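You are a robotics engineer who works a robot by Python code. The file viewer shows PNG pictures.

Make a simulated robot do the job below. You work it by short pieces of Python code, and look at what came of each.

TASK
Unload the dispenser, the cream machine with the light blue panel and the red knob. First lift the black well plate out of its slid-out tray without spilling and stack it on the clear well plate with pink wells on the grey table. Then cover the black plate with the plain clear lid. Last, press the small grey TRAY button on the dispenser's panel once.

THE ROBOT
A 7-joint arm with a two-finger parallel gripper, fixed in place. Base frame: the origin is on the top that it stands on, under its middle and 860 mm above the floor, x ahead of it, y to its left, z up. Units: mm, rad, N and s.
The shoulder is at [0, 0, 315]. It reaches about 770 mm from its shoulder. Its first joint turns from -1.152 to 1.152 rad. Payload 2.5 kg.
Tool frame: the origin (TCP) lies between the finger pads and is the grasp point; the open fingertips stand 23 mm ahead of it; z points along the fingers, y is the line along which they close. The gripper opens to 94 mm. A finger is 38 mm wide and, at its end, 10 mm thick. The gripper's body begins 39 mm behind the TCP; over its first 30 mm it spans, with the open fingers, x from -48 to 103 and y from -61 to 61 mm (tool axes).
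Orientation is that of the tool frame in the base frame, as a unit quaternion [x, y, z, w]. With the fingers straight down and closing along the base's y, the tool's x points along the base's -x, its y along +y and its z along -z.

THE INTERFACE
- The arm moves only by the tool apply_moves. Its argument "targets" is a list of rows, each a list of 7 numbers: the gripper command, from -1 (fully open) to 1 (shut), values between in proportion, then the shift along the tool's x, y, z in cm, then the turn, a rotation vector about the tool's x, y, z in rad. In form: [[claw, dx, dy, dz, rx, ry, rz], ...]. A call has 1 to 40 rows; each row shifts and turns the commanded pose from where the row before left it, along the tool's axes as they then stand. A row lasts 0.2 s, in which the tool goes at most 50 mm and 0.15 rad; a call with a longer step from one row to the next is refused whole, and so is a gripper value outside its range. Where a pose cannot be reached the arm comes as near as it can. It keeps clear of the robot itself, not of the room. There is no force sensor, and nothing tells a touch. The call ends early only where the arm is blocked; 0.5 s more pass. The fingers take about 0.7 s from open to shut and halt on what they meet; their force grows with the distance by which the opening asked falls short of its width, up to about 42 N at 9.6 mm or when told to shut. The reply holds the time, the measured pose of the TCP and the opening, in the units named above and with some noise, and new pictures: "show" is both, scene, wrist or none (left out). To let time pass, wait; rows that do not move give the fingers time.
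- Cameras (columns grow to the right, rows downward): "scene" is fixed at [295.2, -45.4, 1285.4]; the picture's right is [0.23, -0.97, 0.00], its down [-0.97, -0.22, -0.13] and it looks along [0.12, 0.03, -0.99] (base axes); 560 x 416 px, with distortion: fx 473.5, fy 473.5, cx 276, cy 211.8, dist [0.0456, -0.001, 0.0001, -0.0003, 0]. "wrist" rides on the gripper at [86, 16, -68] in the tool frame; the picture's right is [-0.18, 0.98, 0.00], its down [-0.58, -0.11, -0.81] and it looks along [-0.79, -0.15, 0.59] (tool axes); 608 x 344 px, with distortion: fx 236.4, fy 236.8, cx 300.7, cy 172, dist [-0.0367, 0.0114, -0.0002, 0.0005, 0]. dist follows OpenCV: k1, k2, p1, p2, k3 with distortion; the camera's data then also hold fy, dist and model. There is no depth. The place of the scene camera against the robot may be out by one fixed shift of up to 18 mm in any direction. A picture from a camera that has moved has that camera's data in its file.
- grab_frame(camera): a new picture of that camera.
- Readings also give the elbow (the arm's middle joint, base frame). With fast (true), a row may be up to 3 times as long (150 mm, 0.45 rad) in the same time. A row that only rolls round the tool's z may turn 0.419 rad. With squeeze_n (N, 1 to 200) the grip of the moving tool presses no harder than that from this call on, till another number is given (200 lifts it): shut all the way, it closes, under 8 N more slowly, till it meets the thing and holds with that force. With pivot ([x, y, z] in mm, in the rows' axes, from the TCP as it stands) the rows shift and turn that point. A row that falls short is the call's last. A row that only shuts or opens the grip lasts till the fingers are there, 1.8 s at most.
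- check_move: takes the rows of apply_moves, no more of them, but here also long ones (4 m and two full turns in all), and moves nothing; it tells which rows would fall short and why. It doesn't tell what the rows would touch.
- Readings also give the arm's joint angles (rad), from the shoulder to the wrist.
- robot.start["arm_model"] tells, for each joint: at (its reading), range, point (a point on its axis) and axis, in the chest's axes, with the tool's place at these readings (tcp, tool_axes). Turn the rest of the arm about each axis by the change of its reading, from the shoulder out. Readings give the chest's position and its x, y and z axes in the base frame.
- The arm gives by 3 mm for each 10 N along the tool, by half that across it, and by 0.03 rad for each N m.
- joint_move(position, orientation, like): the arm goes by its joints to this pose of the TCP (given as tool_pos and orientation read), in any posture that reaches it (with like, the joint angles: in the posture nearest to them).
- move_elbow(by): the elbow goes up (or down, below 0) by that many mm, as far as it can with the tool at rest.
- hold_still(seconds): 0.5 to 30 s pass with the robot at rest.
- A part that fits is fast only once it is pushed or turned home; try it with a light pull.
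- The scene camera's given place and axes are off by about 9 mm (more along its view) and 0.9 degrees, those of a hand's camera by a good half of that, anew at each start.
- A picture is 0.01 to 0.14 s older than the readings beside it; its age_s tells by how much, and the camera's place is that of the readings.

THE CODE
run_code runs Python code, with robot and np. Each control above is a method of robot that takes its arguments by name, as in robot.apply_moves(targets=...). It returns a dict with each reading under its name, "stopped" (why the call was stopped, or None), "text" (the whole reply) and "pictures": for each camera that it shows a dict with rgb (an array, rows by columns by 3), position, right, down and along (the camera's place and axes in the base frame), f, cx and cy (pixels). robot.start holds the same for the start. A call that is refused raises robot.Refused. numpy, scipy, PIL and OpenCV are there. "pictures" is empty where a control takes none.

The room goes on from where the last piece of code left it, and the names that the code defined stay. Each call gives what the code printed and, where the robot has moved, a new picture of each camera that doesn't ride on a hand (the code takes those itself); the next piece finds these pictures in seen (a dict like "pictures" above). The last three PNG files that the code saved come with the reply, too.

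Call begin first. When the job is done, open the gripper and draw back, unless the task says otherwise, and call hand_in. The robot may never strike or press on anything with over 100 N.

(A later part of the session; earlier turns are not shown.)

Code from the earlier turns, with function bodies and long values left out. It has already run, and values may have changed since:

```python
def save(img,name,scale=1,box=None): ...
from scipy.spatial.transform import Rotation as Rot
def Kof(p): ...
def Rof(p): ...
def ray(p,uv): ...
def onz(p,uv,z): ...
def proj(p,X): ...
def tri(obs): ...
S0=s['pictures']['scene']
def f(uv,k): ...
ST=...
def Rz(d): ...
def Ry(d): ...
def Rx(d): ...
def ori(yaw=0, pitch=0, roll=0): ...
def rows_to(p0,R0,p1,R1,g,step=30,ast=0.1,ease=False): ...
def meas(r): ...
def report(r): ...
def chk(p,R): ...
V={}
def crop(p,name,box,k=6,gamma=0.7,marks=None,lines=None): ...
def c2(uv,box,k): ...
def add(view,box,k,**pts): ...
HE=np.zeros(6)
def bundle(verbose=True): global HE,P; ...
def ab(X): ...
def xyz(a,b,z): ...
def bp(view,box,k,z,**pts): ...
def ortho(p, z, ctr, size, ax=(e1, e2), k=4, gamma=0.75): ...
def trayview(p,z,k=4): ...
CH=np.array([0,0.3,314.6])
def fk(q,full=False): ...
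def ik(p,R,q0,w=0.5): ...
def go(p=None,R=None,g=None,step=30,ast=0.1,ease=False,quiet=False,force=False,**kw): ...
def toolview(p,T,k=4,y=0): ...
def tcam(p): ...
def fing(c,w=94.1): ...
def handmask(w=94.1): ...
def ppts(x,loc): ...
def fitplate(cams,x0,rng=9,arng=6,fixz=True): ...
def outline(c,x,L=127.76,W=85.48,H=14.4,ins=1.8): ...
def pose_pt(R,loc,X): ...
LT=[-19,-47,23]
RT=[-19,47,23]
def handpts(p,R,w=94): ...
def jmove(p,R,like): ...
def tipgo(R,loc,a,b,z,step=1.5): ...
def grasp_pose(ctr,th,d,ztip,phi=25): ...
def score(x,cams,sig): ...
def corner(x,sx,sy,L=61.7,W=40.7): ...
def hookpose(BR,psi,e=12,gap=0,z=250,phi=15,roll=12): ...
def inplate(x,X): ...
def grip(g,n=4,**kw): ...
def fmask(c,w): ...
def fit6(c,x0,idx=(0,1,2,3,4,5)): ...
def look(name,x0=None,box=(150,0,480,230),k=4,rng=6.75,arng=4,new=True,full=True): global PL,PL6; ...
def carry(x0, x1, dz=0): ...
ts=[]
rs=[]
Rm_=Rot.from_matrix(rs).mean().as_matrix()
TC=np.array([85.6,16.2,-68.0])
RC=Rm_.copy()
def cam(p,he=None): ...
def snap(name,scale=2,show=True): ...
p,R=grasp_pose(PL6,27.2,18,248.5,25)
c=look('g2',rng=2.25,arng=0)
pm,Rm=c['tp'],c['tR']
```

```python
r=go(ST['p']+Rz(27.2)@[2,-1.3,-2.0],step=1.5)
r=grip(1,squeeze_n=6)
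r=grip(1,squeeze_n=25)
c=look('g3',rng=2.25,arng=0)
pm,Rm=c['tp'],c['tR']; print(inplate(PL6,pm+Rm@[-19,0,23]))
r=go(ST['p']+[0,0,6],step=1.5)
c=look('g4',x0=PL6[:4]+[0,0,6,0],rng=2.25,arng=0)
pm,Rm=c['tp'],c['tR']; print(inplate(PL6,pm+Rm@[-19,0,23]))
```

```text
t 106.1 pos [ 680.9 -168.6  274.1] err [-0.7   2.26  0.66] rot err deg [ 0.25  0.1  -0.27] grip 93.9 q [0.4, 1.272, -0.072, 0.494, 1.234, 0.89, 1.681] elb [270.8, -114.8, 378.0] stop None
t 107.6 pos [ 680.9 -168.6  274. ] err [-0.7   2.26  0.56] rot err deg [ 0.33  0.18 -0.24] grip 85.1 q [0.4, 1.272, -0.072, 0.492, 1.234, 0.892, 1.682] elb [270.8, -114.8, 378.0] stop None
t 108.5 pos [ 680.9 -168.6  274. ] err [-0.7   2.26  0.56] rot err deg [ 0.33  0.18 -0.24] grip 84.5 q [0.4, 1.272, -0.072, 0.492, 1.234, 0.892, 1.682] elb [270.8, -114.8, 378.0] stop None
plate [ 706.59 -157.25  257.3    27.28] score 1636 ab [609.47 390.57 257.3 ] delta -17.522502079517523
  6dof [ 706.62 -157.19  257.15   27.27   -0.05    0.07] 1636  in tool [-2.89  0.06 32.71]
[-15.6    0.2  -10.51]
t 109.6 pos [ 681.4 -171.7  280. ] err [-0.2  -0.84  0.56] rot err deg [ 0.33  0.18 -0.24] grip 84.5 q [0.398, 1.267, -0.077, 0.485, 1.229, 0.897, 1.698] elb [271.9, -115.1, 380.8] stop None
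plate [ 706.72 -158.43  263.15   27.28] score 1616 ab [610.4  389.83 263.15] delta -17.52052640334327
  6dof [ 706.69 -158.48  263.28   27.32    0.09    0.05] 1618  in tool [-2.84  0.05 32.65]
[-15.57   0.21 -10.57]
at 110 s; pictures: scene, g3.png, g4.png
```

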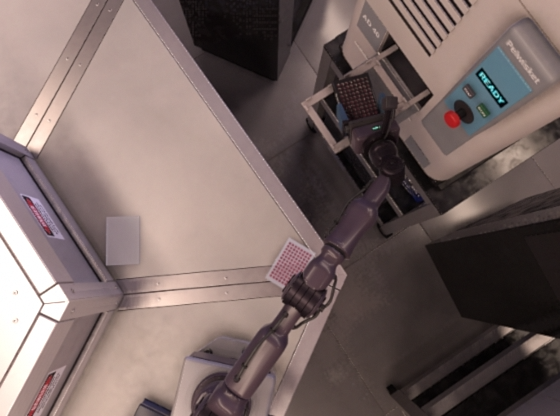

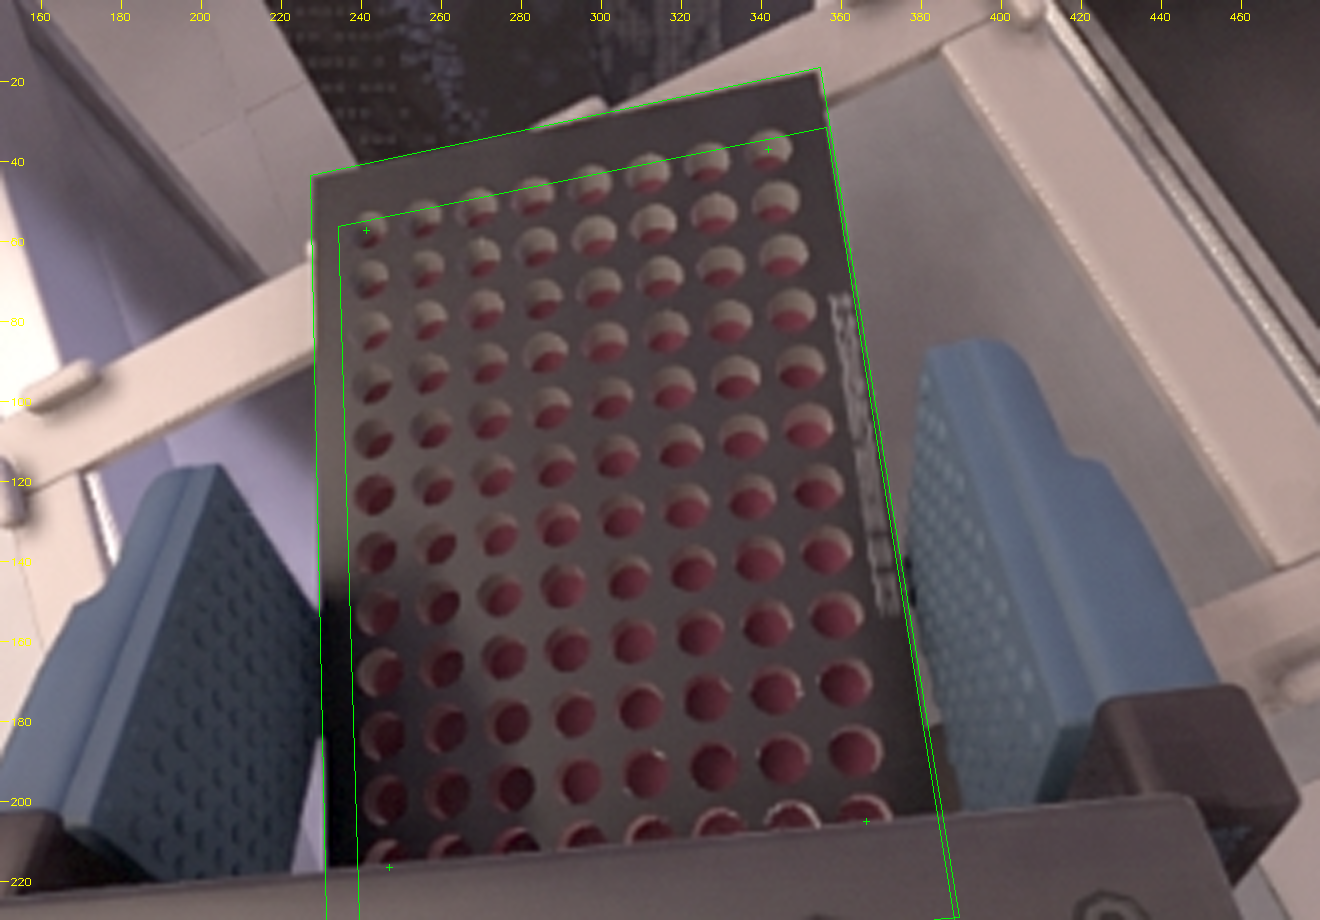

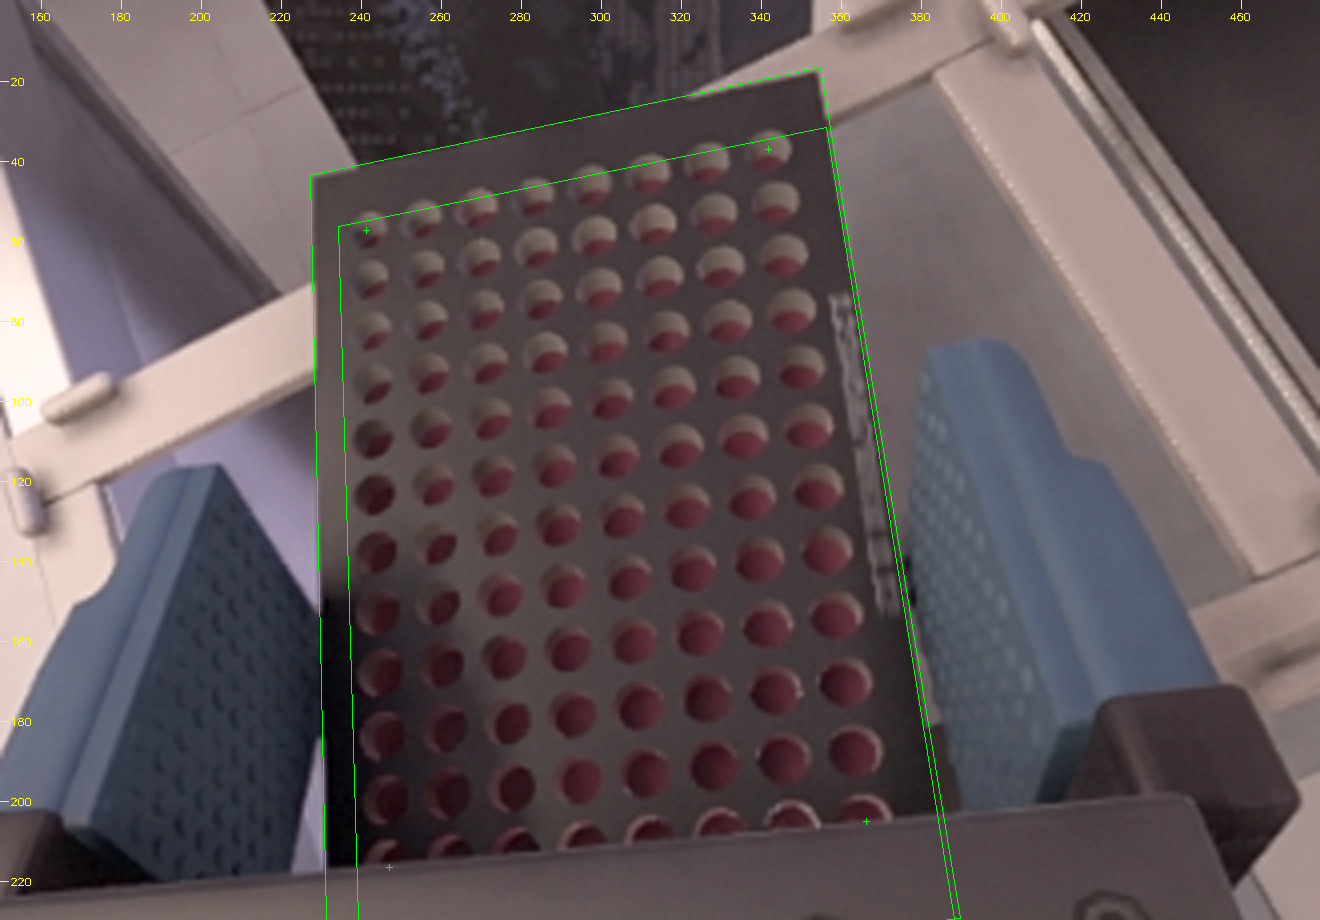

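```python
r=go(ST['p']+[0,0,-5.9],step=1.2)
r=grip(1,n=2,squeeze_n=6)
r=grip(-1,n=4)
r=go(ST['p']+[0,0,2.3],step=1.2)
c=look('g5',x0=PL6[:4]-[0,0,6,0],rng=2.25,arng=0)
pm,Rm=c['tp'],c['tR']; print(inplate(PL6,pm+Rm@[-19,0,23]))
r=grip(1,squeeze_n=6)
r=grip(1,squeeze_n=28)
c=look('g6',x0=PL6[:4],rng=2.25,arng=0)
pm,Rm=c['tp'],c['tR']; print(inplate(PL6,pm+Rm@[-19,0,23]))
```

```text
t 110.9 pos [ 681.5 -171.1  273.9] err [-0.1  -0.24  0.36] rot err deg [ 0.33  0.18 -0.24] grip 84.5 q [0.4, 1.278, -0.072, 0.483, 1.232, 0.894, 1.686] elb [270.7, -116.4, 376.5] stop None
t 111.3 pos [ 681.5 -171.1  273.9] err [-0.1  -0.24  0.36] rot err deg [ 0.35  0.12 -0.21] grip 85.0 q [0.401, 1.278, -0.072, 0.483, 1.232, 0.894, 1.686] elb [270.7, -116.4, 376.5] stop None
t 112.5 pos [ 681.5 -171.   273.9] err [-0.1  -0.14  0.36] rot err deg [ 0.35  0.12 -0.21] grip 94.0 q [0.401, 1.278, -0.072, 0.483, 1.232, 0.894, 1.686] elb [270.7, -116.4, 376.5] stop None
t 113.3 pos [ 681.4 -170.4  276.6] err [-0.2   0.46  0.76] rot err deg [ 0.33  0.18 -0.24] grip 94.0 q [0.401, 1.274, -0.072, 0.487, 1.23, 0.895, 1.688] elb [271.0, -117.5, 379.1] stop None
plate [ 707.53 -157.62  257.28   27.26] score 1611 ab [610.4  390.98 257.28] delta -17.53784817586063
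  6dof [ 706.93 -158.2   258.87   27.28    0.35   -0.06] 1715  in tool [-3.65  0.2  33.17]
[-15.69   0.34  -9.62]
t 115.3 pos [ 681.4 -170.5  276.7] err [-0.2   0.36  0.86] rot err deg [ 0.33  0.18 -0.24] grip 81.1 q [0.401, 1.274, -0.072, 0.487, 1.23, 0.895, 1.688] elb [271.0, -117.5, 379.1] stop None
t 116.2 pos [ 681.4 -170.4  276.8] err [-0.2   0.46  0.96] rot err deg [ 0.15 -0.02 -0.1 ] grip 80.7 q [0.401, 1.271, -0.07, 0.492, 1.232, 0.892, 1.681] elb [271.2, -118.0, 375.6] stop None
plate [ 706.74 -158.03  258.87   27.38] score 1572 ab [610.12 390.13 258.87] delta -17.42087306296647
  6dof [ 706.98 -157.79  258.18   27.27   -0.25   -0.33] 1586  in tool [-4.04  0.08 33.68]
[-15.98   0.15  -9.07]
at 116 s; pictures: scene, g5.png, g6.png
```

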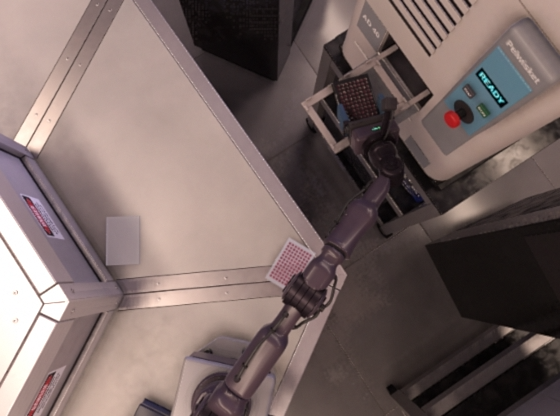

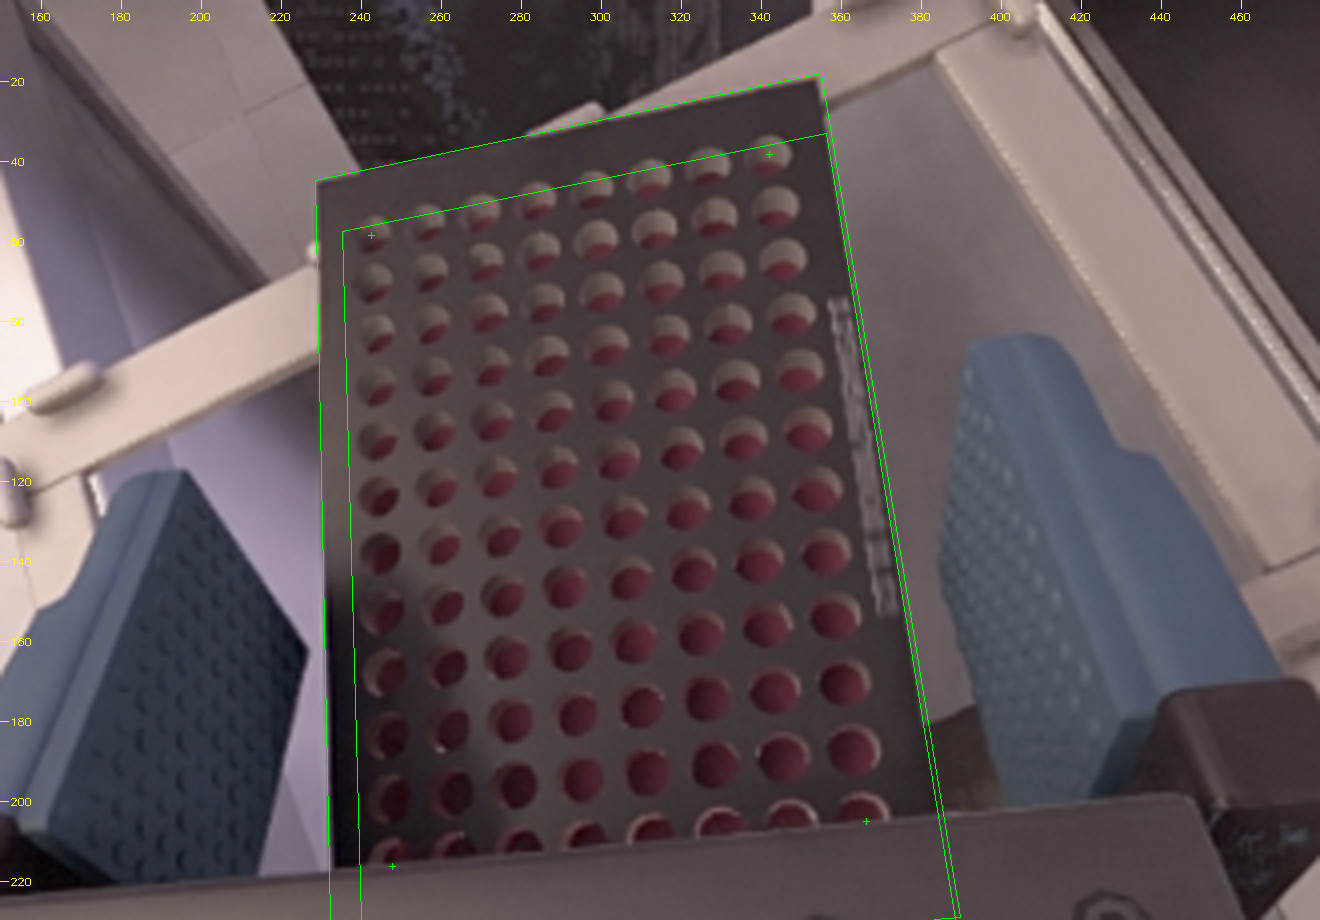

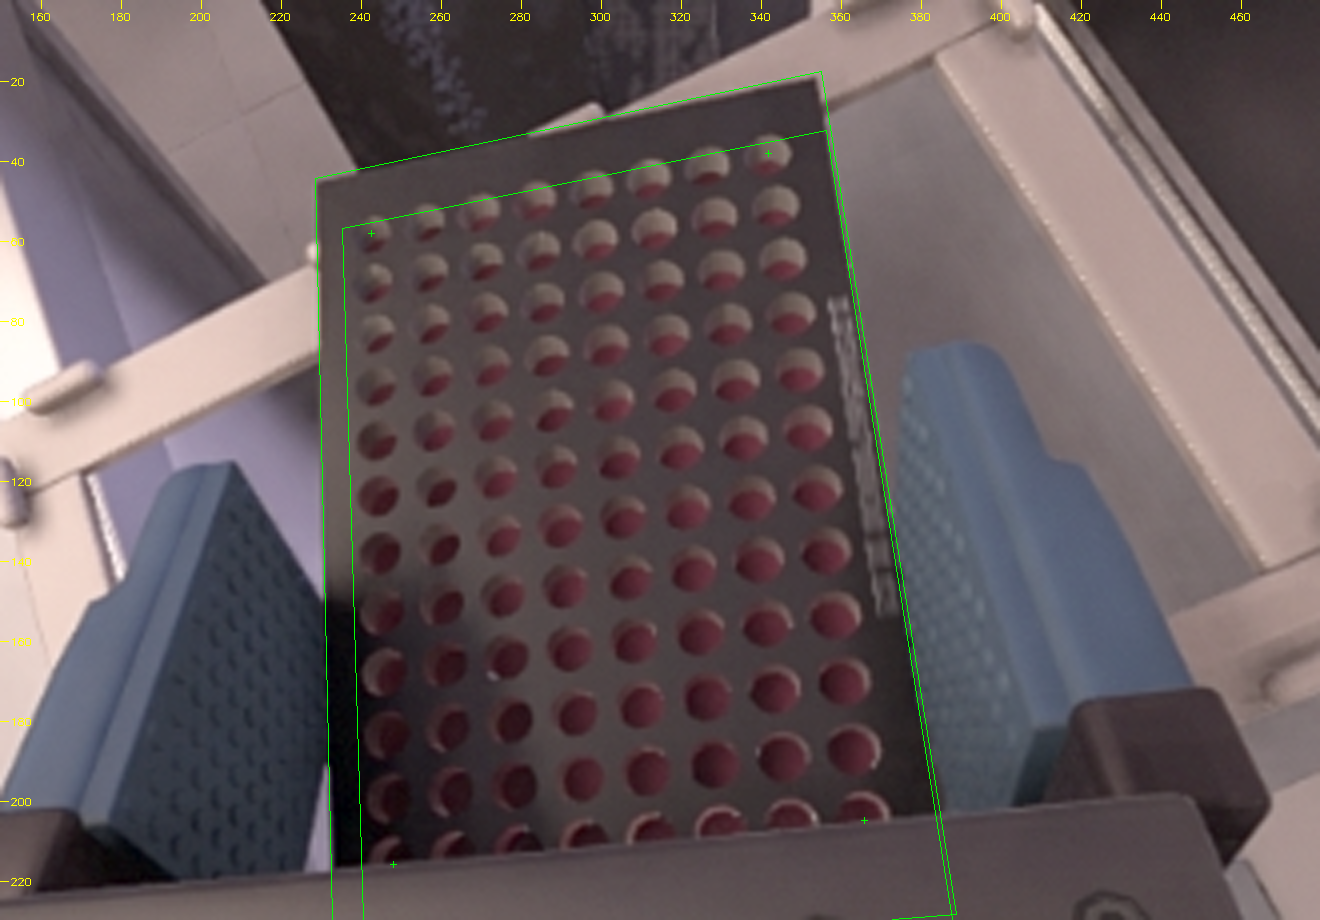

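```python
INH=(PL6[:3]-c['tp'])@c['tR']
def held(name):
    p,R=meas(ST['last']); x0=np.r_[ST['p']+ST['R']@INH,np.degrees(np.arctan2(*(ST['R']@AX)[1::-1]))]
    return look(name,x0=x0,rng=0,arng=0)
AX=c['tR'].T@Rz(27.27)[:,0]
r=go(ST['p']+[0,0,8],step=1.5)
r=robot.hold_still(seconds=2); ST['last']=r
c=held('g7')
assert abs(PL6[4])<1.5
r=go(ST['p']+[-10,3,35],step=6,ease=True)
c=held('g8')
```

```text
t 117.8 pos [ 681.7 -170.9  283.8] err [ 0.1  -0.04 -0.04] rot err deg [ 0.04  0.05 -0.15] grip 80.7 q [0.4, 1.26, -0.077, 0.482, 1.222, 0.901, 1.703] elb [268.8, -114.7, 380.2] stop None
plate [ 706.95 -157.6   265.94   27.24] score 1568 ab [609.97 390.58 265.94] delta -17.561081511784785
  6dof [ 706.9  -157.6   265.98   27.22    0.12   -0.65] 1577  in tool [-3.86  0.05 33.47]
t 122.2 pos [ 670.8 -166.9  318.1] err [-0.8   0.96 -0.74] rot err deg [ 0.1   0.06 -0.24] grip 80.7 q [0.396, 1.136, -0.072, 0.611, 1.216, 0.901, 1.696] elb [261.2, -111.7, 416.4] stop None
plate [ 696.26 -154.29  300.94   27.11] score 1507 ab [600.09 385.33 300.94] delta -17.69314420054325
  6dof [ 696.19 -154.32  301.08   27.14    0.23   -0.59] 1512  in tool [-3.79  0.13 33.36]
at 122 s; pictures: scene, g7.png, g8.png
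```

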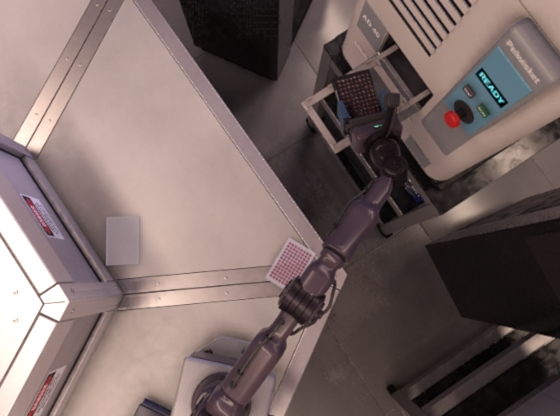

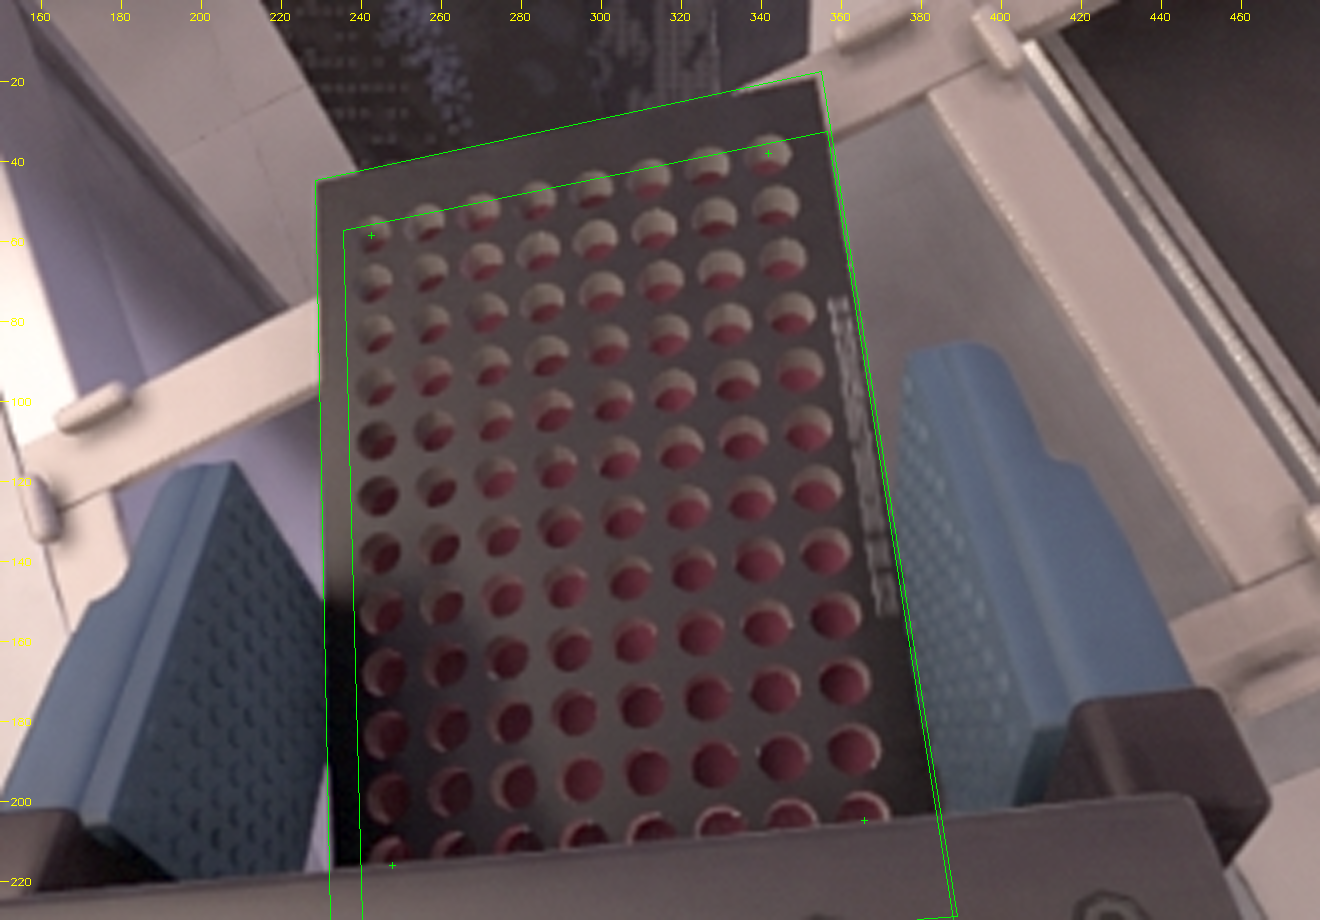

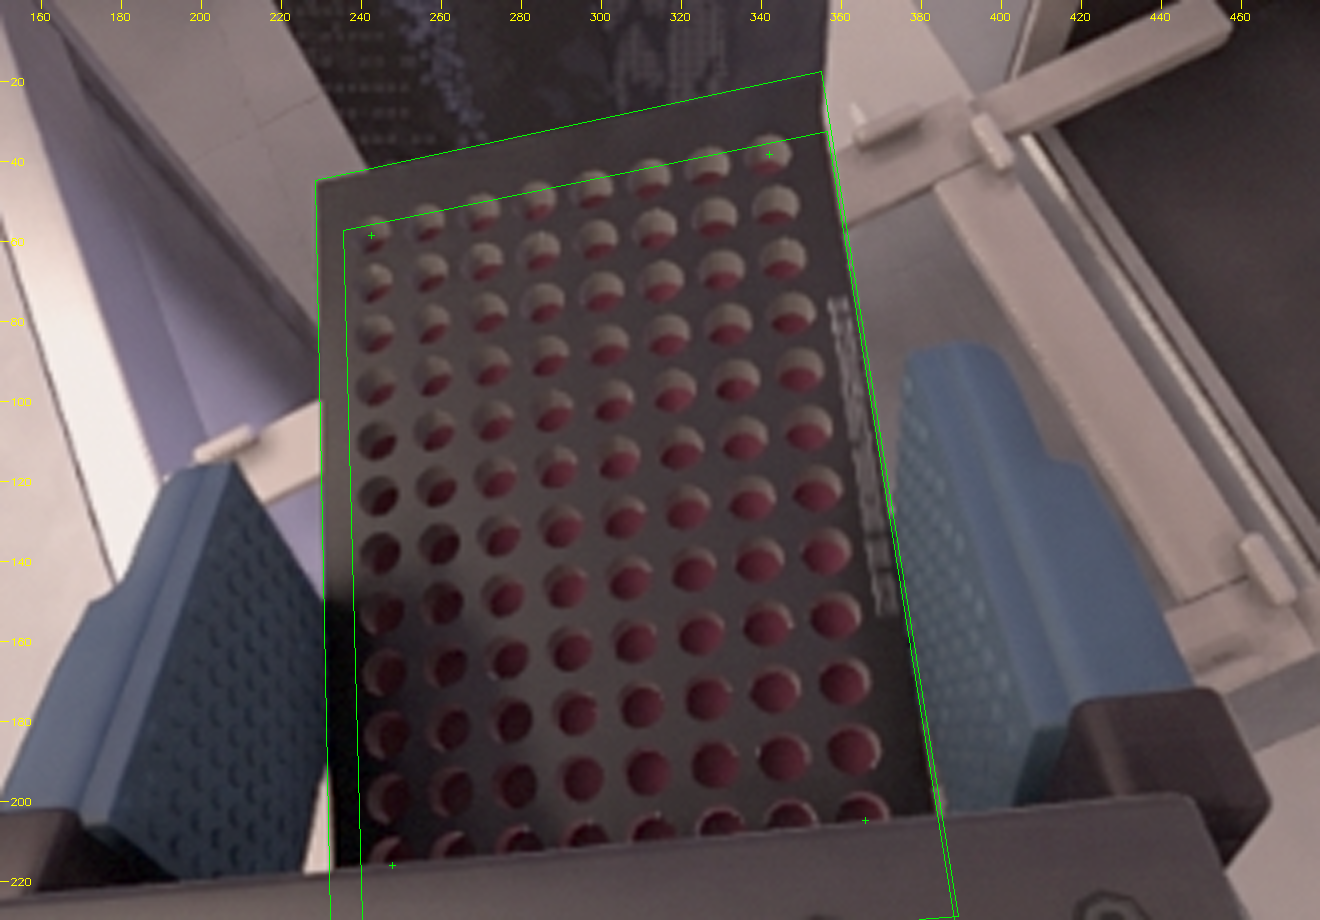

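```python
for uv in [(318,255),(135,0),(230,135)]: print('table inner edge',onz(S0,uv,0))
Rh=ST['R'].copy(); TH0=27.2
def plate_to(ctr,th):
    R=Rz(th-TH0)@Rh; return np.array(ctr,float)-R@INH,R
p,R=plate_to([580,-50,305],42); r=go(p,R,step=14,ast=0.05,ease=True)
p,R=plate_to([450,115,200],66); r=go(p,R,step=14,ast=0.05,ease=True)
c=held('g9')
```

```text
table inner edge [ 367.71 -145.14    0.  ]
table inner edge [961.94 523.7    0.  ]
table inner edge [638.41 165.88   0.  ]
t 126.1 pos [557.9 -68.9 324.1] err [-0.63  0.32  1.2 ] rot err deg [-0.07  0.08 -0.06] grip 80.7 q [0.447, 0.67, 0.108, 1.468, 1.34, 0.922, 1.176] elb [190.5, -86.3, 534.5] stop None
t 131.7 pos [436.5  88.2 218.8] err [-1.71 -0.51  0.9 ] rot err deg [ 0.26 -0.01 -0.07] grip 80.7 q [0.347, 0.668, 0.248, 1.967, 1.494, 0.934, 0.586] elb [196.1, -64.5, 533.7] stop None
plate [449.13 115.01 200.    66.16] score 1852 ab [234.86 399.73 200.  ] delta 21.361911804455602
  6dof [449.08 114.77 200.22  66.15  -0.58   0.1 ] 1891  in tool [-4.46 -0.07 34.03]
at 132 s; pictures: scene, g9.png
```

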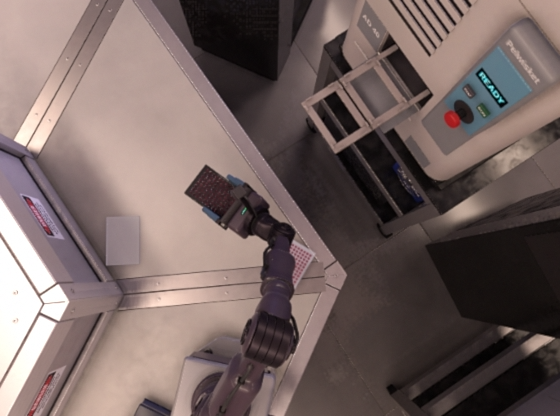

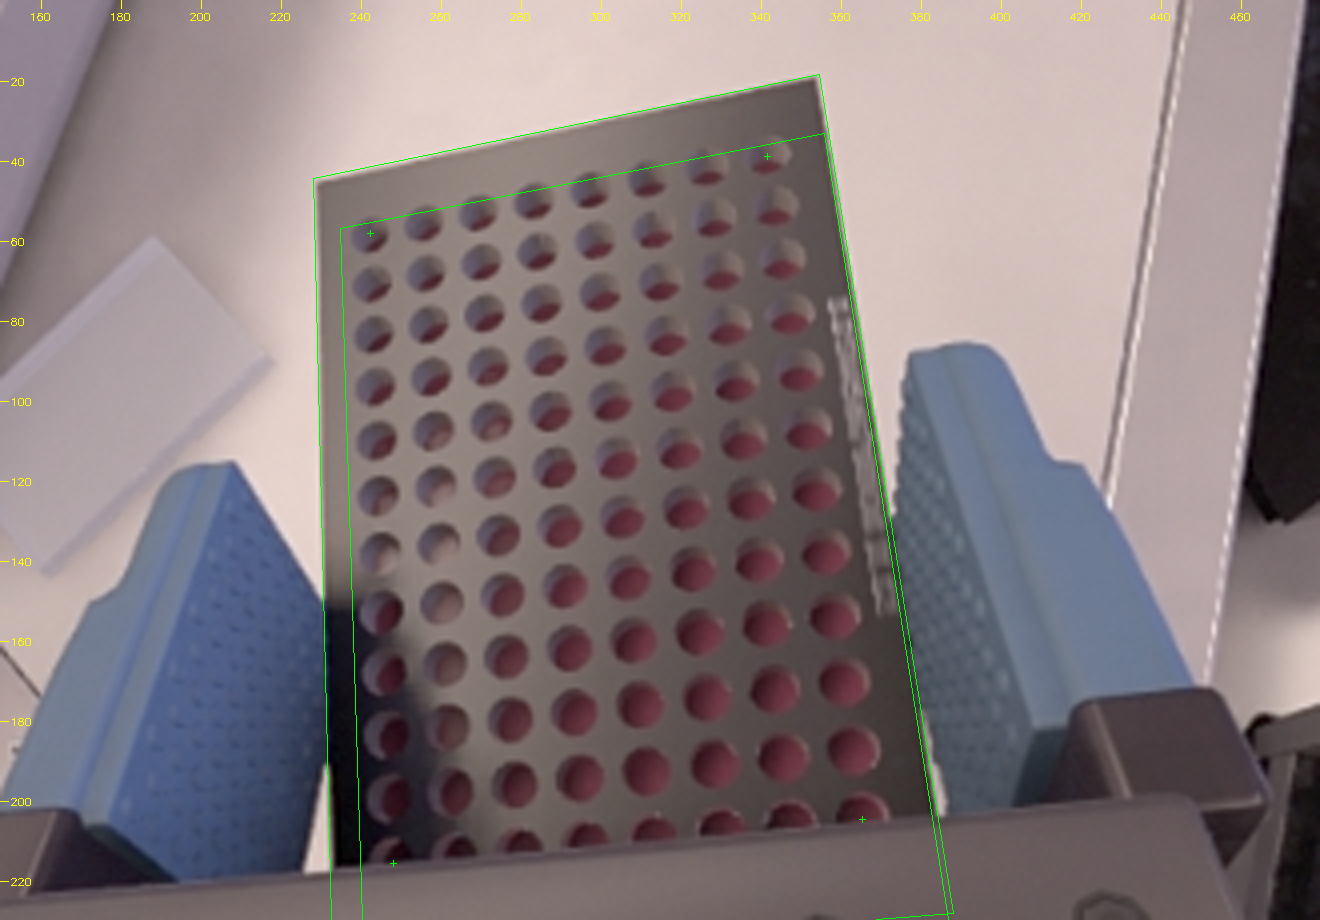

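```python
p,R=plate_to([440,140,40],70); r=go(p,R,step=14,ast=0.05,ease=True)
p,R=plate_to([440,140,19],70); r=go(p,R,step=5,ease=True)
c=held('h1')
for z in (16.5,15.2,14.2):
    p,R=plate_to([440,140,z],70); r=go(p,R,step=1)
c=held('h2')
```

```text
t 135.7 pos [428.9 114.2  58.4] err [-1.17  1.25  0.5 ] rot err deg [-0.13 -0.11 -0.26] grip 80.7 q [0.297, 1.154, 0.248, 1.785, 1.585, 0.89, 0.223] elb [276.0, -75.7, 412.6] stop None
t 137.6 pos [428.8 112.9  39.2] err [-1.27 -0.05  2.3 ] rot err deg [-0.01 -0.1  -0.16] grip 80.7 q [0.295, 1.22, 0.243, 1.744, 1.588, 0.892, 0.195] elb [283.3, -78.0, 392.2] stop None
plate [438.9  140.45  19.    70.11] score 1857 ab [209.61 410.39  19.  ] delta 25.31030446109834
  6dof [438.88 140.07  19.69  70.02  -0.13  -0.19] 1884  in tool [-4.26 -0.09 33.85]
t 138.5 pos [430.6 113.9  35.1] err [0.53 0.95 0.7 ] rot err deg [ 0.01 -0.2  -0.32] grip 80.7 q [0.295, 1.229, 0.243, 1.735, 1.587, 0.892, 0.195] elb [280.4, -76.7, 392.0] stop None
t 139.3 pos [429.5 113.2  36. ] err [-0.57  0.25  2.9 ] rot err deg [ 0.01 -0.2  -0.32] grip 80.7 q [0.295, 1.232, 0.243, 1.731, 1.587, 0.892, 0.194] elb [281.9, -78.7, 388.6] stop None
t 139.8 pos [430.  113.5  34.7] err [-0.07  0.55  2.6 ] rot err deg [-0.01 -0.1  -0.16] grip 80.7 q [0.295, 1.236, 0.243, 1.73, 1.587, 0.892, 0.194] elb [281.9, -78.7, 388.6] stop None
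plate [440.01 140.69  14.2   70.17] score 1810 ab [210.22 411.36  14.2 ] delta 25.36515125117579
  6dof [440.02 140.16  15.14  70.06  -0.22  -0.07] 1875  in tool [-4.42 -0.08 34.  ]
at 140 s; pictures: scene, h1.png, h2.png
```

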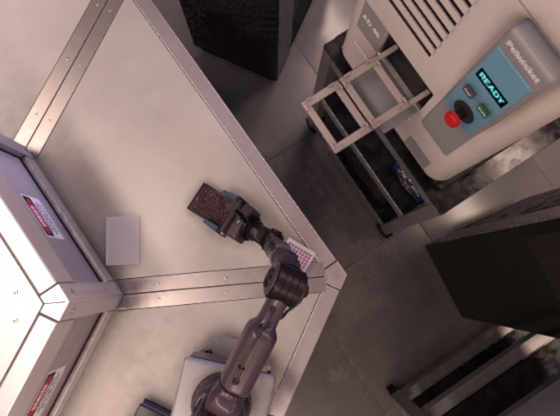

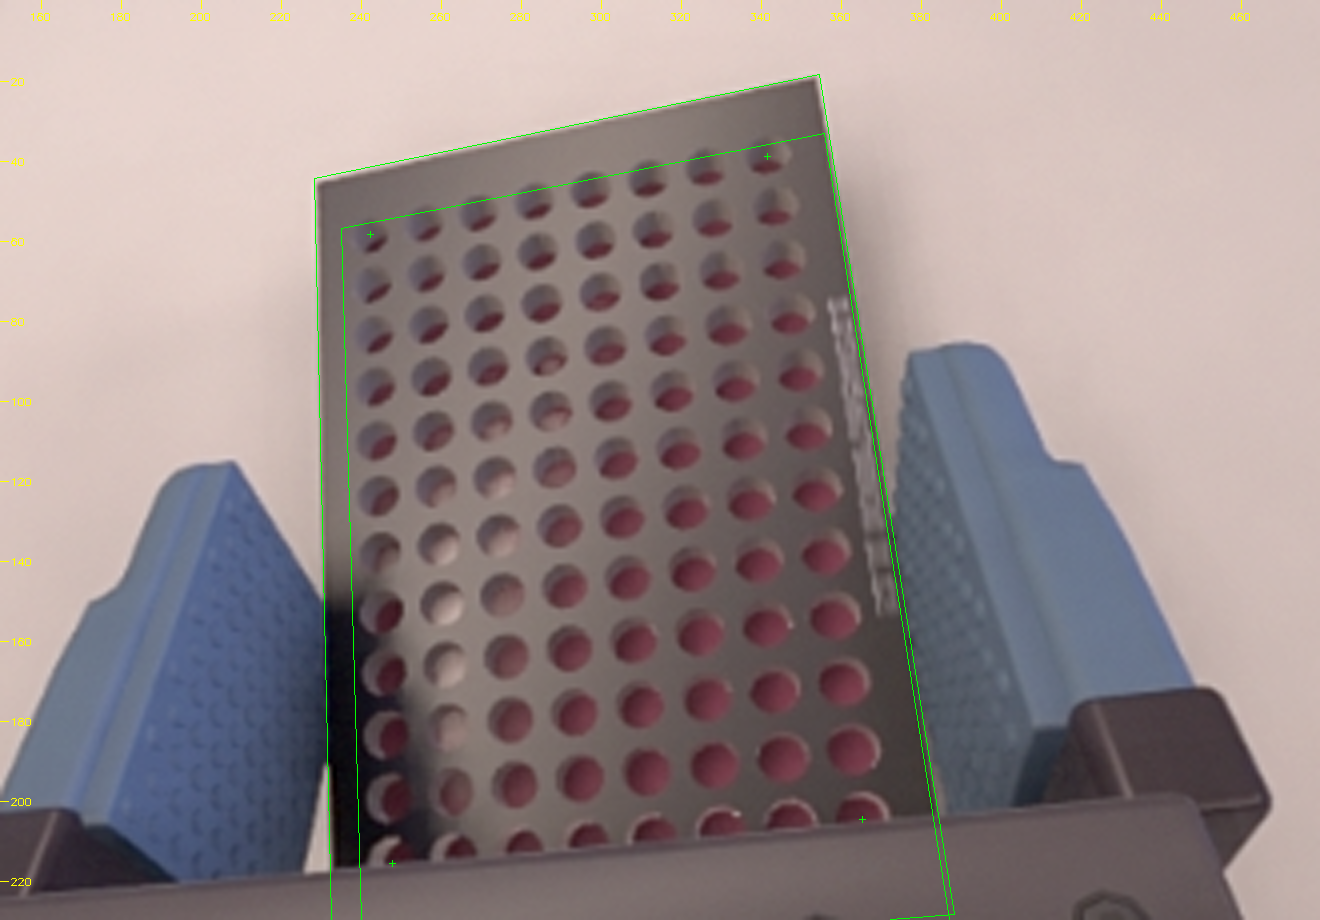

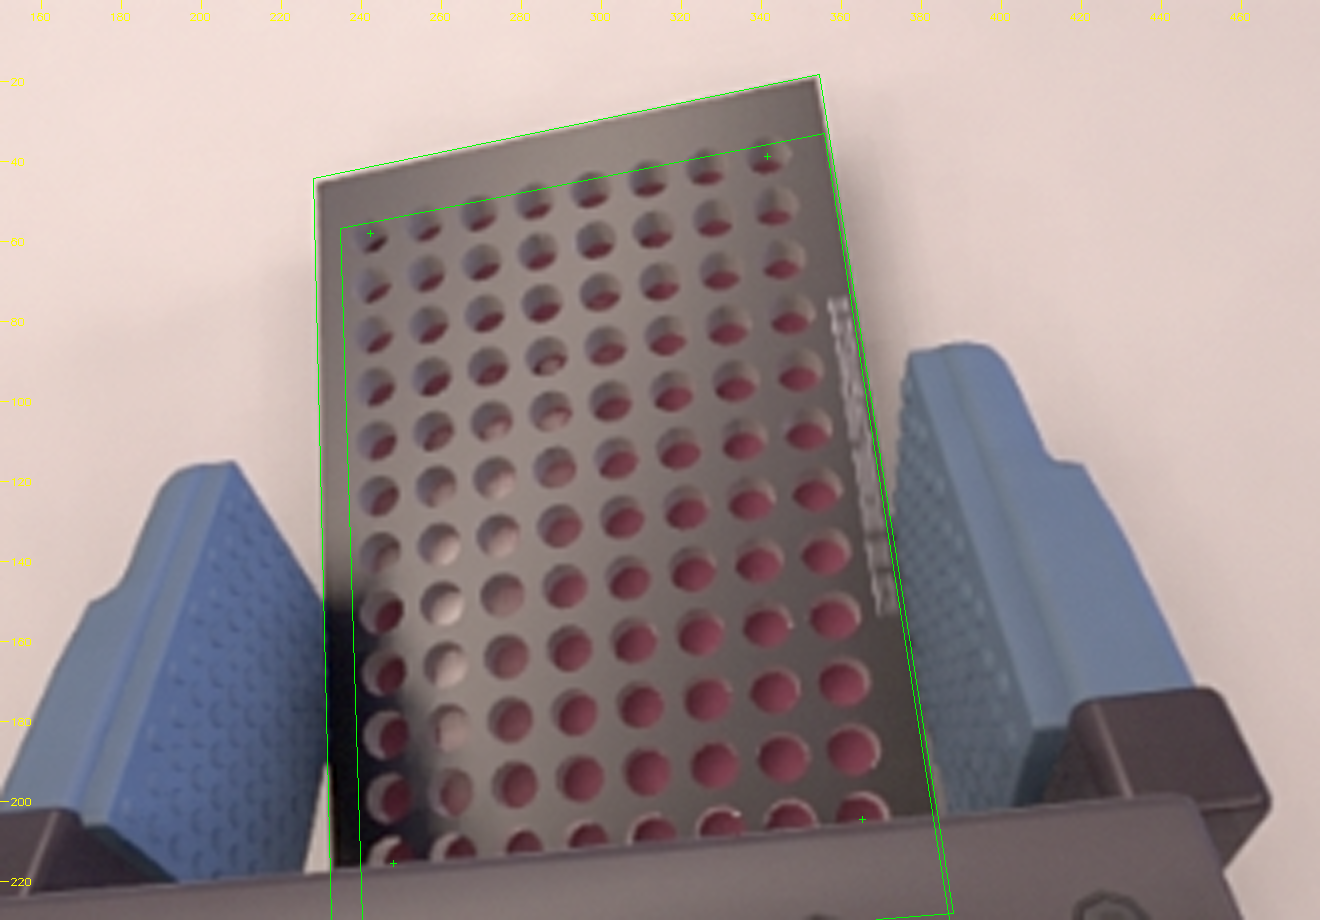

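```python
p,R=plate_to([440,140,13.0],70); r=go(p,R,step=0.6)
c=held('h3')
r=grip(1,n=2,squeeze_n=6)
r=grip(-1,n=4)
c=look('h4',x0=PL6[:4],rng=0,arng=0)
```

```text
t 140.5 pos [429.5 113.5  32.6] err [-0.57  0.55  1.7 ] rot err deg [-0.01 -0.1  -0.16] grip 80.7 q [0.293, 1.241, 0.241, 1.724, 1.587, 0.892, 0.192] elb [282.1, -79.0, 386.7] stop None
plate [439.81 140.11  13.    70.01] score 1864 ab [210.49 410.8   13.  ] delta 25.206178970565816
  6dof [439.78 139.73  13.81  69.96   0.18  -0.21] 1880  in tool [-3.94 -0.03 33.5 ]
t 141.0 pos [429.5 113.5  32.1] err [-0.57  0.55  1.2 ] rot err deg [ 0.3   0.   -0.25] grip 81.1 q [0.295, 1.246, 0.243, 1.721, 1.583, 0.897, 0.195] elb [281.0, -78.4, 387.7] stop None
t 142.2 pos [429.5 113.5  32.2] err [-0.57  0.55  1.3 ] rot err deg [ 0.19 -0.   -0.36] grip 93.9 q [0.295, 1.244, 0.243, 1.723, 1.583, 0.895, 0.195] elb [281.0, -78.4, 387.7] stop None
plate [439.53 139.22  13.81  69.89] score 2009 ab [210.93 409.98  13.81] delta 25.08936005656406
  6dof [439.59 139.72  12.84  70.01   0.12   0.56] 2070  in tool [-5.04  0.1  34.04]
at 142 s; pictures: scene, h3.png, h4.png
```

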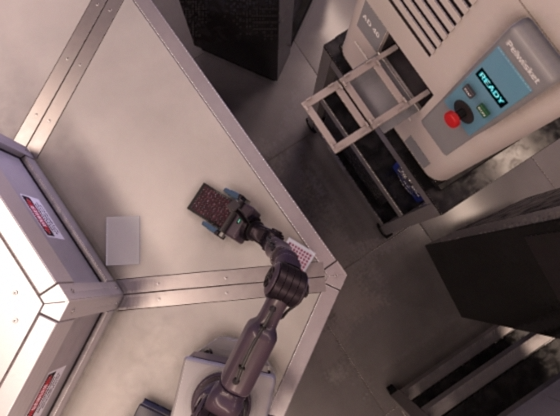

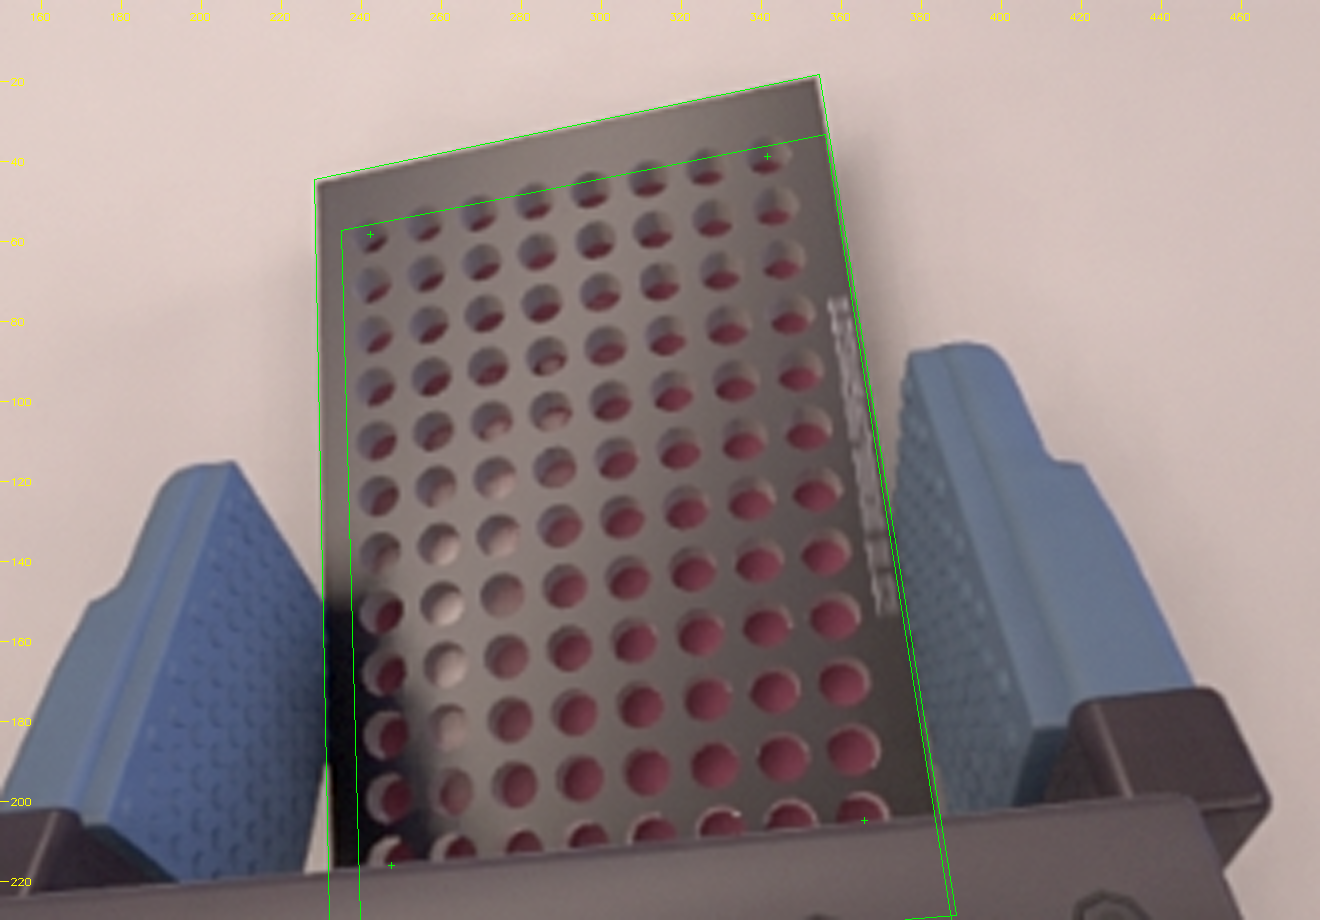

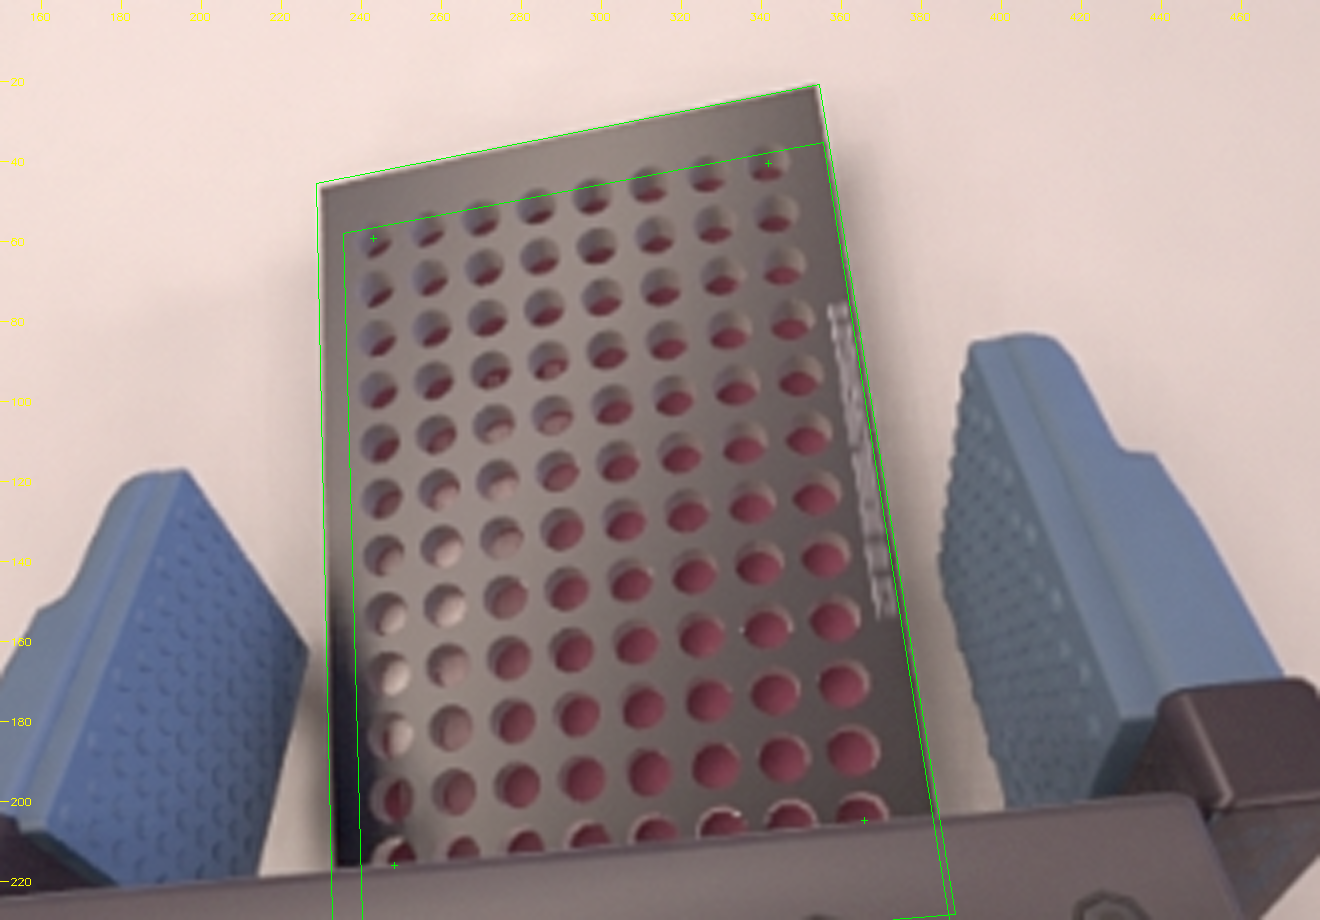

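```python
BK=PL6.copy()
r=go(ST['p']+[0,0,30],step=6)
r=go(ST['p']+[0,0,130])
r=go([420,60,230],ori(60,25,110),ast=0.14)
r=go([360,-30,200],ori(10,0,0),ast=0.14)
PK=np.array([329.85,-93.5,13.8,-19.15])
uk=Rz(-19.15)[:,0]
RK=ori(-19.15,0,0)
r=go(np.r_[(PK[:3]-75*uk)[:2],110],RK); snap('k1')
r=go(np.r_[(PK[:3]-45*uk)[:2],75],RK,step=15); snap('k2')
r=go(np.r_[(PK[:3]-25*uk)[:2],50],RK,step=10); snap('k3')
```

```text
t 143.6 pos [429.9 113.9  63.4] err [-0.17  0.95  2.5 ] rot err deg [ 0.19 -0.   -0.36] grip 93.9 q [0.304, 1.147, 0.253, 1.791, 1.578, 0.89, 0.23] elb [272.6, -76.8, 413.5] stop None
t 145.1 pos [430.4 114.3 190.8] err [ 0.33  1.35 -0.1 ] rot err deg [ 0.13  0.08 -0.32] grip 93.9 q [0.321, 0.756, 0.286, 1.951, 1.492, 0.902, 0.515] elb [216.8, -63.7, 512.7] stop None
t 147.6 pos [420.2  60.2 230.6] err [0.2 0.2 0.6] rot err deg [-0.07  0.03 -0.04] grip 93.9 q [0.038, 0.431, 0.037, 1.913, 0.609, 0.663, 0.407] elb [151.7, -3.1, 576.2] stop None
t 149.7 pos [358.9 -29.5 202.5] err [-1.1  0.5  2.5] rot err deg [ 0.25 -0.21 -0.02] grip 93.9 q [0.077, 0.401, -0.007, 2.025, 0.01, 0.716, -0.265] elb [139.8, -11.9, 583.0] stop None
t 151.4 pos [256.4 -69.  110.7] err [-2.6 -0.1  0.7] rot err deg [ 0.11 -0.02 -0.19] grip 93.9 q [0.188, 0.492, -0.079, 2.402, 0.166, 0.253, -0.08] elb [160.0, -34.1, 566.9] stop None
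t 152.7 pos [286.1 -78.4  75.5] err [-1.24  0.34  0.5 ] rot err deg [ 0.23 -0.04 -0.08] grip 93.9 q [0.215, 0.663, -0.056, 2.265, 0.173, 0.216, -0.093] elb [199.6, -46.2, 534.8] stop None
t 153.9 pos [305.5 -84.2  51.2] err [-0.73  1.1   1.2 ] rot err deg [ 0.23 -0.04 -0.08] grip 93.9 q [0.227, 0.775, -0.047, 2.164, 0.175, 0.208, -0.096] elb [221.4, -53.4, 510.3] stop None
at 154 s; pictures: scene, k1.png, k2.png, k3.png
```

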